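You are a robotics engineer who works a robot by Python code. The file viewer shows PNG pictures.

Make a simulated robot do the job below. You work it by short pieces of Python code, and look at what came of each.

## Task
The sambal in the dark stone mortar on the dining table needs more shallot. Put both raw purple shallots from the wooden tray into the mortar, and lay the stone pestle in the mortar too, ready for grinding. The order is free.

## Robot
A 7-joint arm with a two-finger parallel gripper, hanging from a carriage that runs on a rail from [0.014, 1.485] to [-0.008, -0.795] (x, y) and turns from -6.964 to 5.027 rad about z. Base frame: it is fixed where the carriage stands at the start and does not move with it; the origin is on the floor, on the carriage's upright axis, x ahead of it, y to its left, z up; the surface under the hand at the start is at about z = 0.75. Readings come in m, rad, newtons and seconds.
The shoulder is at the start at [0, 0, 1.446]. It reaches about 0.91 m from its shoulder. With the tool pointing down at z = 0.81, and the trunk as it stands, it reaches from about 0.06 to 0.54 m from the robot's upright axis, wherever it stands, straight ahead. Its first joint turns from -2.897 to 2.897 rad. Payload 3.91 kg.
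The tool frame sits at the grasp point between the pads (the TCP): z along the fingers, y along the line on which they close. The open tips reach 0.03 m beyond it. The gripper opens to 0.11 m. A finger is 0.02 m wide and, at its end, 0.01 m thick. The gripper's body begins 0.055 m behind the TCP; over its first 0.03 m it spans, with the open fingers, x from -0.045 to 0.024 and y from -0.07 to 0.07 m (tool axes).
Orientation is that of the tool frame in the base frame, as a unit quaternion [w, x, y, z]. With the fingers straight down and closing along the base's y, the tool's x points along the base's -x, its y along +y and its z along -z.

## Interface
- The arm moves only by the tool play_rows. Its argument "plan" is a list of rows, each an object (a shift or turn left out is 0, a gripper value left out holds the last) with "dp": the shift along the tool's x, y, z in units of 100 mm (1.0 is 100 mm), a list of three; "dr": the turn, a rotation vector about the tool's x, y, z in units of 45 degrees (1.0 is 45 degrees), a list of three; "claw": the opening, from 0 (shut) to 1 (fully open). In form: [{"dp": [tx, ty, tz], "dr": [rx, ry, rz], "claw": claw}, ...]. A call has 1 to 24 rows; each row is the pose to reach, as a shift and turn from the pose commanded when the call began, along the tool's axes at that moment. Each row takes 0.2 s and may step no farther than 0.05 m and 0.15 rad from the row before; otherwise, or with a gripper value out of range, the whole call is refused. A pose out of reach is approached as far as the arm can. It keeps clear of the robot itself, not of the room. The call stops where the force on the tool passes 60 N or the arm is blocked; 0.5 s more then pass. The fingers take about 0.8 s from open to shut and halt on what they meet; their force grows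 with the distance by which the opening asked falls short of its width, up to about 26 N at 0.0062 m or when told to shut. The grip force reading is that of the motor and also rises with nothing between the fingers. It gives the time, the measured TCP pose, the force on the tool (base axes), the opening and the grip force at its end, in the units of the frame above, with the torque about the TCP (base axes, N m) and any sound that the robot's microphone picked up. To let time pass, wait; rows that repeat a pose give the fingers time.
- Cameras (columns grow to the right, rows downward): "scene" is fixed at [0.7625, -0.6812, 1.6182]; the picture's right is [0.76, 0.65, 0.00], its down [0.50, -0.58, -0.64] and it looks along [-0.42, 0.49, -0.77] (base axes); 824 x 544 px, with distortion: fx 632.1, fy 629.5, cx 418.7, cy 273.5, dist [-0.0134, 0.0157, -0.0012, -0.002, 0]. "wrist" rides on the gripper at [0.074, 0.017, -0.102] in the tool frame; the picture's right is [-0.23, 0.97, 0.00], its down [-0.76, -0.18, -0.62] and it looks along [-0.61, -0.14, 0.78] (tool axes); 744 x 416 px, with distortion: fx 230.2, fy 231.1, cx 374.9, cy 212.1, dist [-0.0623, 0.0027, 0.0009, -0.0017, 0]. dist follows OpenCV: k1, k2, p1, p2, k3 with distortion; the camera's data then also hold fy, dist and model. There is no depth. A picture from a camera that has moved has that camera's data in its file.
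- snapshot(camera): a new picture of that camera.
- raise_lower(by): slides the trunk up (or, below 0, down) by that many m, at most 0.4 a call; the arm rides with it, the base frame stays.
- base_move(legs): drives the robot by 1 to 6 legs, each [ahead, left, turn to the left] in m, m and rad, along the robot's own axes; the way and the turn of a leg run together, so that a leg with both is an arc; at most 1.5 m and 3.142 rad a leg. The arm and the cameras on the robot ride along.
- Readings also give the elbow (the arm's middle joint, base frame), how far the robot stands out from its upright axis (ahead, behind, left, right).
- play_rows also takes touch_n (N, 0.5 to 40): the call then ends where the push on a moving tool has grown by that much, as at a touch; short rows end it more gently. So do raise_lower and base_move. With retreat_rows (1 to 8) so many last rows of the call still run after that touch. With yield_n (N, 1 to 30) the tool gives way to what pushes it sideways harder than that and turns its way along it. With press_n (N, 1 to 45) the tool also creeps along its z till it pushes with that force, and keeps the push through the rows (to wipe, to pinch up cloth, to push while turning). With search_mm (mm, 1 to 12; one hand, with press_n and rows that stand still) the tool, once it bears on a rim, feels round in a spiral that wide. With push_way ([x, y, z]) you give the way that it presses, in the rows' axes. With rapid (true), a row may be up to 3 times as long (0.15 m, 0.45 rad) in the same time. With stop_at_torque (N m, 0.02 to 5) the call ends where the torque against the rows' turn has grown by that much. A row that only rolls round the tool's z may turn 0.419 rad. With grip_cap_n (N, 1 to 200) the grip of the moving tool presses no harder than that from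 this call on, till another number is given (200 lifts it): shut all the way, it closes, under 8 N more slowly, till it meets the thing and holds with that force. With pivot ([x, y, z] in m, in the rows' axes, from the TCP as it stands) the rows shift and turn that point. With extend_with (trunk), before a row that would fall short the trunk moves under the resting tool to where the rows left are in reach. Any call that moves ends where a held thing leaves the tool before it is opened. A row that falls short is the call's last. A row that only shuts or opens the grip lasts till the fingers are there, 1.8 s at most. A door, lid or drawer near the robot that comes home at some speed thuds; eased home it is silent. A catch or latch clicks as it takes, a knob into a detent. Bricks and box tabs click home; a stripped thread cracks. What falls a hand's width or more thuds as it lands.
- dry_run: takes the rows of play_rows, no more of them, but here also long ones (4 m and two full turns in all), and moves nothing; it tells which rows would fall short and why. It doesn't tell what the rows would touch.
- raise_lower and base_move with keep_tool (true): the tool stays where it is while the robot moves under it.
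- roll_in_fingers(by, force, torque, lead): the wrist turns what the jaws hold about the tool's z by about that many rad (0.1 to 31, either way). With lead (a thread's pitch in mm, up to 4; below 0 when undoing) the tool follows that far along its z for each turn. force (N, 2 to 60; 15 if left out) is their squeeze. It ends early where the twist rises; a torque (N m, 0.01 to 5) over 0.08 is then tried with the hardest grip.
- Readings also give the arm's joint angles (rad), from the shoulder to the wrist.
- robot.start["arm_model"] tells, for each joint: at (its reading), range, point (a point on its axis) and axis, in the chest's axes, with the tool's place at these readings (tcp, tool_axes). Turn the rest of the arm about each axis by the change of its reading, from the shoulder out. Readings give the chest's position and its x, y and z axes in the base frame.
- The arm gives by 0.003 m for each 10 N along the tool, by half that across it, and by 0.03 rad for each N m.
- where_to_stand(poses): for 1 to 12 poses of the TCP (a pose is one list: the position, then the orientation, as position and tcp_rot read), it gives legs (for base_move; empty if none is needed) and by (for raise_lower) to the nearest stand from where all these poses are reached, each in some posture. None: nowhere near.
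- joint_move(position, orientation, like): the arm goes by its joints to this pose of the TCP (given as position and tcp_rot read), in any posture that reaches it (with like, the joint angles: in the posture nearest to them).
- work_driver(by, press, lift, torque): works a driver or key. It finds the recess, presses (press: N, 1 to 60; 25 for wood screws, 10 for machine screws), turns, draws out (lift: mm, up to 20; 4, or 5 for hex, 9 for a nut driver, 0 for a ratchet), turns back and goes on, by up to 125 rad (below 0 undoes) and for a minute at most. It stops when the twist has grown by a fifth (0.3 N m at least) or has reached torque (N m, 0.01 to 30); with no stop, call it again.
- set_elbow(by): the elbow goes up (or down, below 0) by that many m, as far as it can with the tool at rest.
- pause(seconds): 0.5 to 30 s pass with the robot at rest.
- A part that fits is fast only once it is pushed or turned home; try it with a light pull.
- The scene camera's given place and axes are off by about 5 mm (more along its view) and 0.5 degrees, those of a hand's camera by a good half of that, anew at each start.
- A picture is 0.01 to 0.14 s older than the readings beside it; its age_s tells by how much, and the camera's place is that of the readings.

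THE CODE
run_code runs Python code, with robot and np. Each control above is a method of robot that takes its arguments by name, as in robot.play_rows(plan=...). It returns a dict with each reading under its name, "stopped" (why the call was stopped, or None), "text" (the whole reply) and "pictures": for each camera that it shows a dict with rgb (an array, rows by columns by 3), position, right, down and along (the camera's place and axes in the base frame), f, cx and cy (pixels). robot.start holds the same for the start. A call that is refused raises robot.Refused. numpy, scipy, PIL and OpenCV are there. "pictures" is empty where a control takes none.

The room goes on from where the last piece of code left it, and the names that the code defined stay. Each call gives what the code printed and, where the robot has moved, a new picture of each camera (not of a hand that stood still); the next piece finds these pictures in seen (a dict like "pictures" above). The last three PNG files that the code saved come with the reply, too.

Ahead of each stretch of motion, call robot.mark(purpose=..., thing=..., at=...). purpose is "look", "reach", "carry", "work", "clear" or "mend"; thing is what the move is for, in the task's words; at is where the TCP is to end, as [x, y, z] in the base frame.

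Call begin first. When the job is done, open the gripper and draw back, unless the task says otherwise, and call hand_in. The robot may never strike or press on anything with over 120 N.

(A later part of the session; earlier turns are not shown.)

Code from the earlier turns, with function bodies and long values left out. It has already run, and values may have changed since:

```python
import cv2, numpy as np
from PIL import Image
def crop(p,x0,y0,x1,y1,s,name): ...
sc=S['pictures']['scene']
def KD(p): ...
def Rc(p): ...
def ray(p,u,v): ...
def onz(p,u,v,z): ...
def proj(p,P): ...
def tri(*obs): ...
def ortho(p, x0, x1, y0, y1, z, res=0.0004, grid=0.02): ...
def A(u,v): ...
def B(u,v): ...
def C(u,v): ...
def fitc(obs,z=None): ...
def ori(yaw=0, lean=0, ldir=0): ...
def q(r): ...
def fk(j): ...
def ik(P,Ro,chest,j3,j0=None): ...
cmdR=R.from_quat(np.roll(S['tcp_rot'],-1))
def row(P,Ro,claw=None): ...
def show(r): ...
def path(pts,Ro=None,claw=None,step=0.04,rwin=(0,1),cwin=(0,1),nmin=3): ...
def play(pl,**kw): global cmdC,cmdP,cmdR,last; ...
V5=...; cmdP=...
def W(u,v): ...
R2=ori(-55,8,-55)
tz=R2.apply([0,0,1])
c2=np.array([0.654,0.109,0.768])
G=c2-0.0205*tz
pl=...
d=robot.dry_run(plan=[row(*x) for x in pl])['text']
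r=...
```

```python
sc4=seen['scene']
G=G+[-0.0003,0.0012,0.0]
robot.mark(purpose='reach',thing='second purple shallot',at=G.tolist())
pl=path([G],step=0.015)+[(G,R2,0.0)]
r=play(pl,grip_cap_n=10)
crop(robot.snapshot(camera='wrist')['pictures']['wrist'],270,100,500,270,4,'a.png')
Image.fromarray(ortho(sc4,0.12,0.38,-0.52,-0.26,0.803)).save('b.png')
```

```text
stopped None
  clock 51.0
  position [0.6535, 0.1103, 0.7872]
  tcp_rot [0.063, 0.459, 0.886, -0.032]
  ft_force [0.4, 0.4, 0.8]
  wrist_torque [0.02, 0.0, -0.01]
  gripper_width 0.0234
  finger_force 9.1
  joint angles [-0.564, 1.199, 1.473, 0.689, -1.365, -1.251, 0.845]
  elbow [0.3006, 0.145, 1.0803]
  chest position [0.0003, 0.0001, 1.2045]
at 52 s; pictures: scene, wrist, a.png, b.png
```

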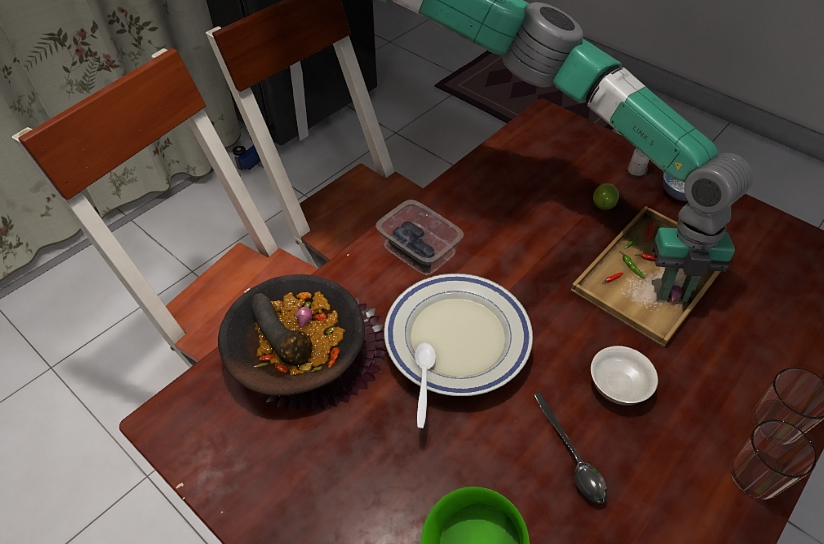

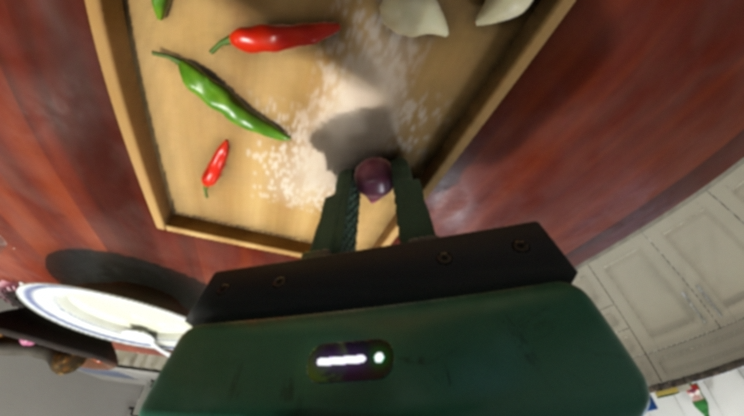

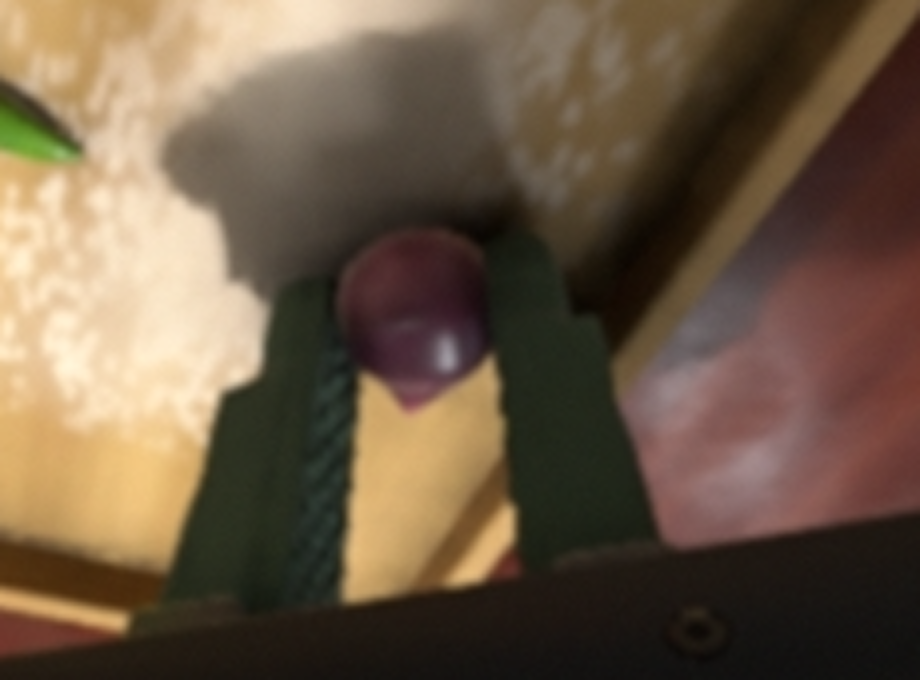

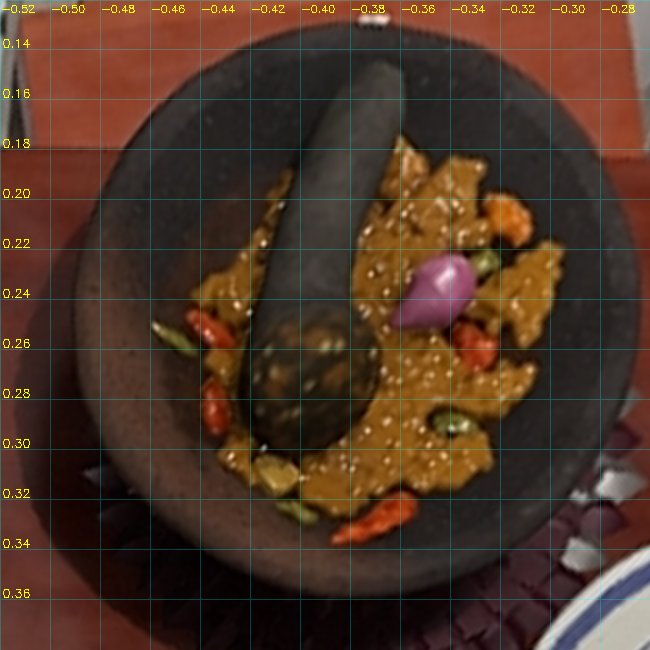

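```python
R3=ori(-95,8,10);T=np.array([0.279,-0.353,0.829])
robot.mark(purpose='carry',thing='second purple shallot',at=T.tolist())
pl=path([[0.64,0.108,0.90],[0.47,-0.15,0.92],[0.279,-0.35,0.92],T+[0,0,0.012]],R3,step=0.045,rwin=(0.06,0.9))
d=robot.dry_run(plan=[row(*x) for x in pl])['text'];print(len(pl),d)
if 'every row' in d: r=play(pl)
```

```text
19 every row is in reach
  stopped None
  clock 56.9
  position [0.2776, -0.3557, 0.8423]
  tcp_rot [0.036, 0.735, 0.675, 0.058]
  ft_force [0.2, 0.0, -0.1]
  wrist_torque [0.0, -0.01, 0.0]
  gripper_width 0.0234
  finger_force 8.5
  joint angles [-0.035, 1.236, 1.765, 1.908, -1.073, -1.576, -0.265]
  elbow [0.3361, -0.0231, 1.0812]
  chest position [0.0004, 0.0001, 1.2057]
at 57 s; pictures: scene, wrist
```

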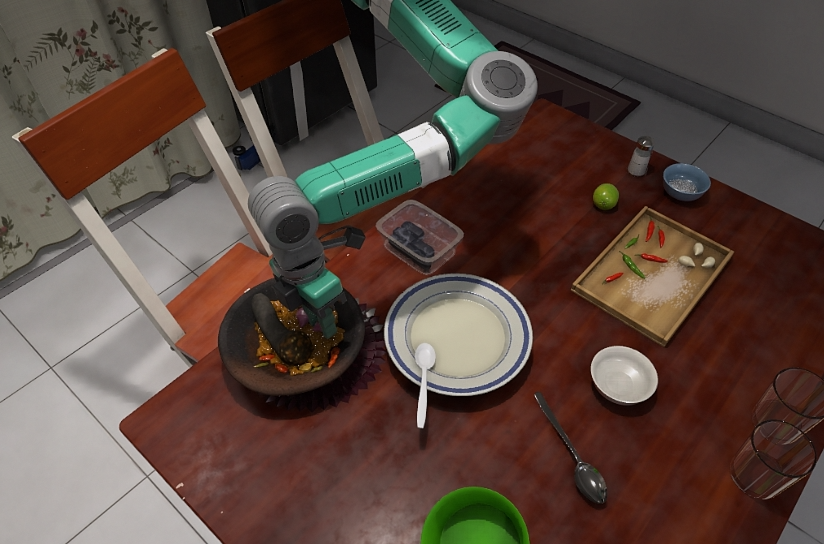

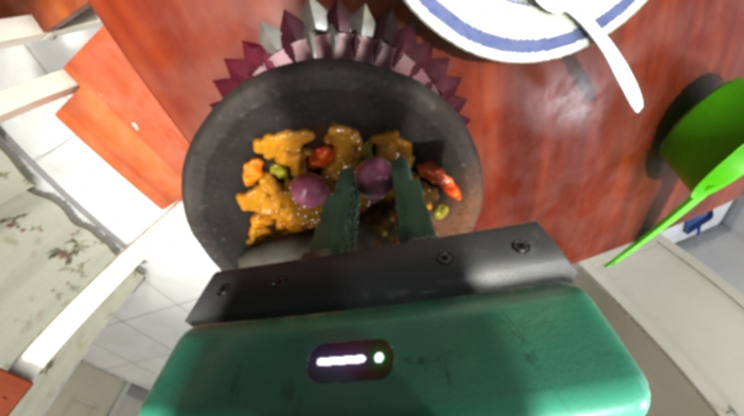

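```python
r=play(path([T+[0.0005,0.001,-0.001]],step=0.005),touch_n=2.0)
robot.mark(purpose='clear',thing='second purple shallot',at=[0.33,-0.29,0.99])
r=play([(cmdP+[0,0,0.001],cmdR,0.25),(cmdP+[0,0,0.003],cmdR,0.33)])
```

```text
stopped None
  clock 61.8
  position [0.28, -0.3549, 0.8296]
  tcp_rot [0.036, 0.735, 0.675, 0.058]
  ft_force [-0.4, -0.3, -0.5]
  wrist_torque [0.02, -0.01, 0.0]
  gripper_width 0.0234
  finger_force 9.4
  joint angles [-0.037, 1.216, 1.785, 1.888, -1.049, -1.557, -0.255]
  elbow [0.3297, -0.0243, 1.077]
  chest position [0.0004, 0.0, 1.2057]
  stopped None
  clock 63.0
  position [0.2795, -0.3538, 0.8328]
  tcp_rot [0.036, 0.735, 0.675, 0.058]
  ft_force [0.6, 0.5, 0.3]
  wrist_torque [-0.03, 0.02, 0.01]
  gripper_width 0.0363
  finger_force 0.1
  joint angles [-0.037, 1.22, 1.78, 1.89, -1.052, -1.56, -0.257]
  elbow [0.3297, -0.0243, 1.077]
  chest position [0.0004, 0.0001, 1.2057]
at 63 s; pictures: scene, wrist
```

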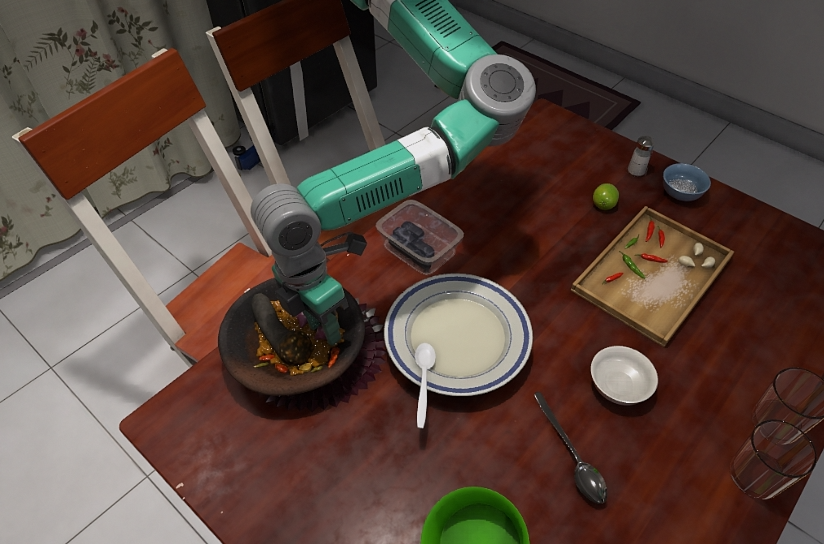

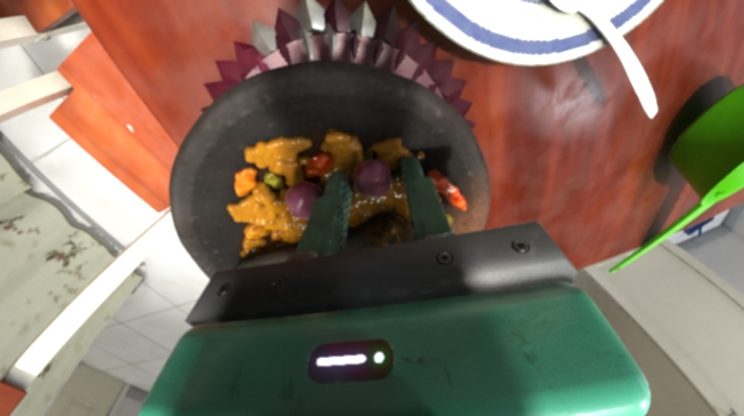

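```python
E=[0.33,-0.29,0.99]
pl=path([cmdP+[-0.008,0,0.11],E],None,1.0,step=0.035,cwin=(0.35,1))
d=robot.dry_run(plan=[row(*x) for x in pl])['text'];print(len(pl),d)
if 'every row' in d: r=play(pl)
f=robot.snapshot(camera='scene')['pictures']['scene']
crop(f,200,250,400,410,5,'a.png')
Image.fromarray(np.clip(np.abs(f['rgb'].astype(int)-sc['rgb'].astype(int))*3,0,255).astype(np.uint8)).save('b.png')
```

```text
9 every row is in reach
  stopped None
  clock 69.2
  position [0.3281, -0.2921, 0.9902]
  tcp_rot [0.041, 0.735, 0.674, 0.056]
  ft_force [0.2, 0.5, -0.2]
  wrist_torque [-0.01, -0.01, 0.0]
  gripper_width 0.11
  finger_force 0.1
  joint angles [-0.237, 1.449, 1.534, 2.072, -1.351, -1.714, -0.154]
  elbow [0.3521, 0.0479, 1.1642]
  chest position [-0.0001, -0.0005, 1.2072]
at 70 s; pictures: scene, wrist, a.png, b.png
```

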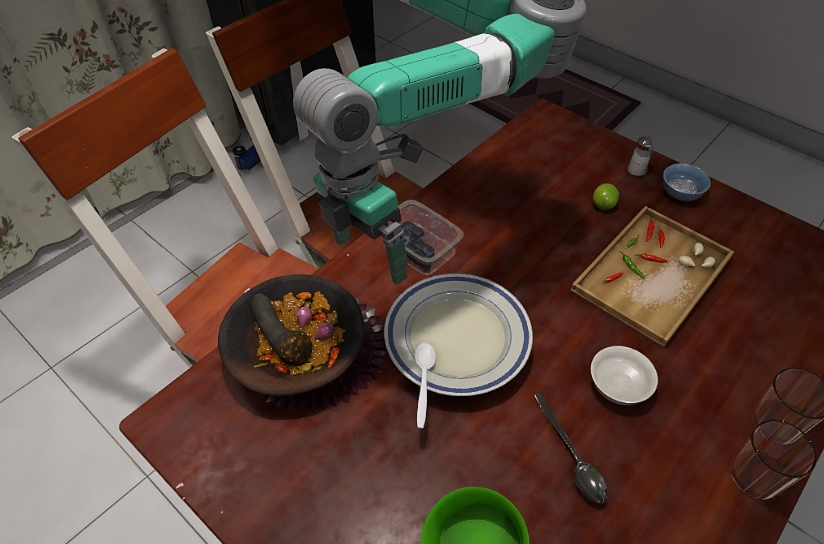

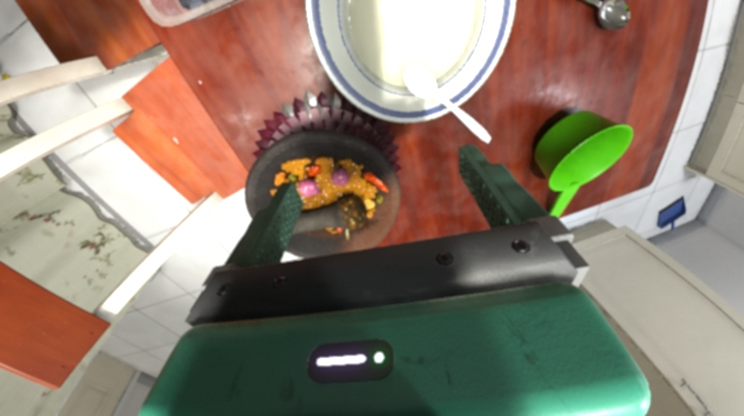

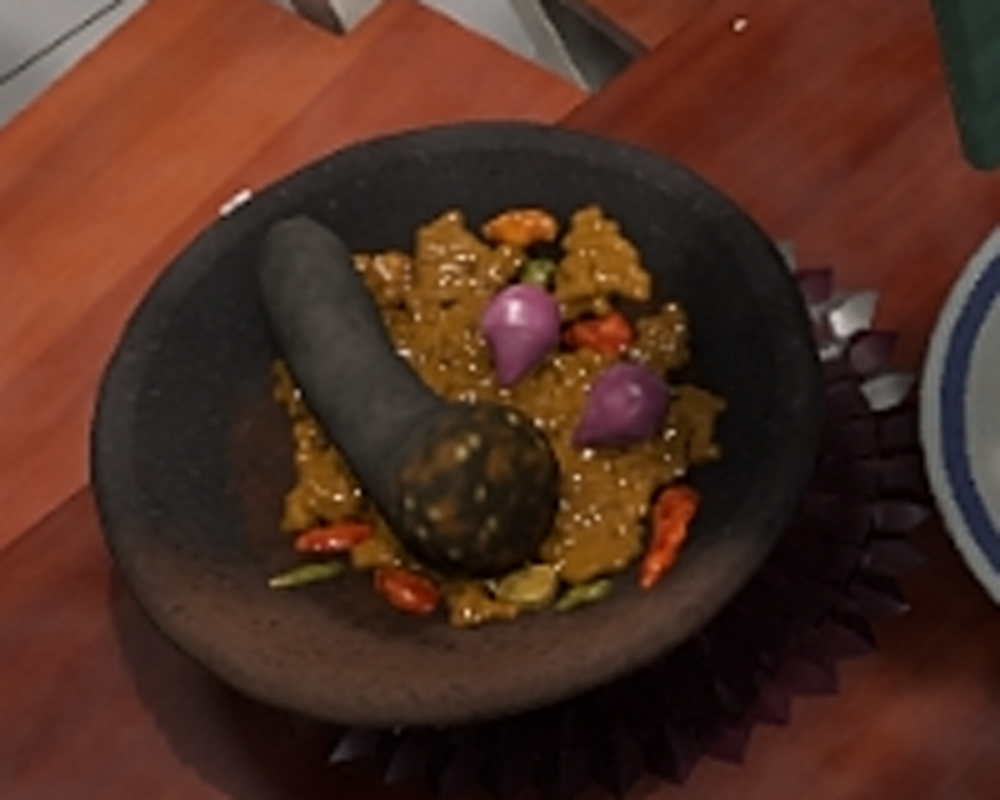

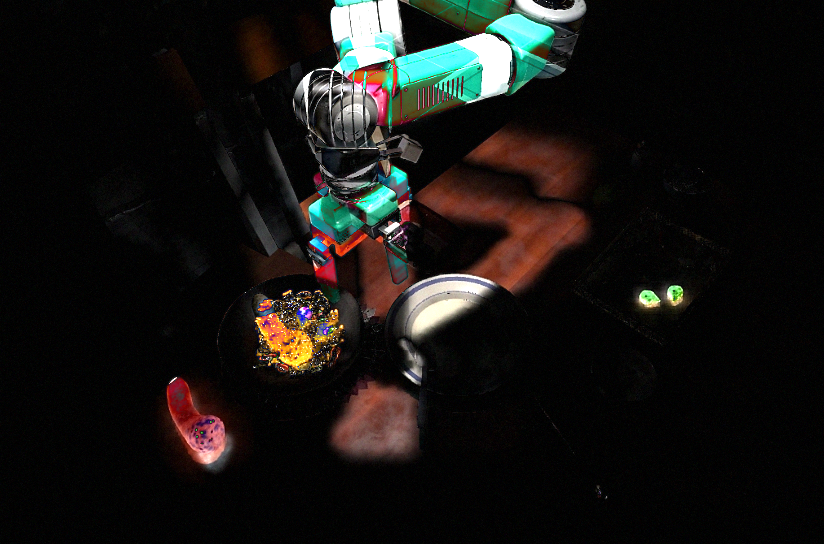

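Request:
hand_in()

```text
Handed in.
```

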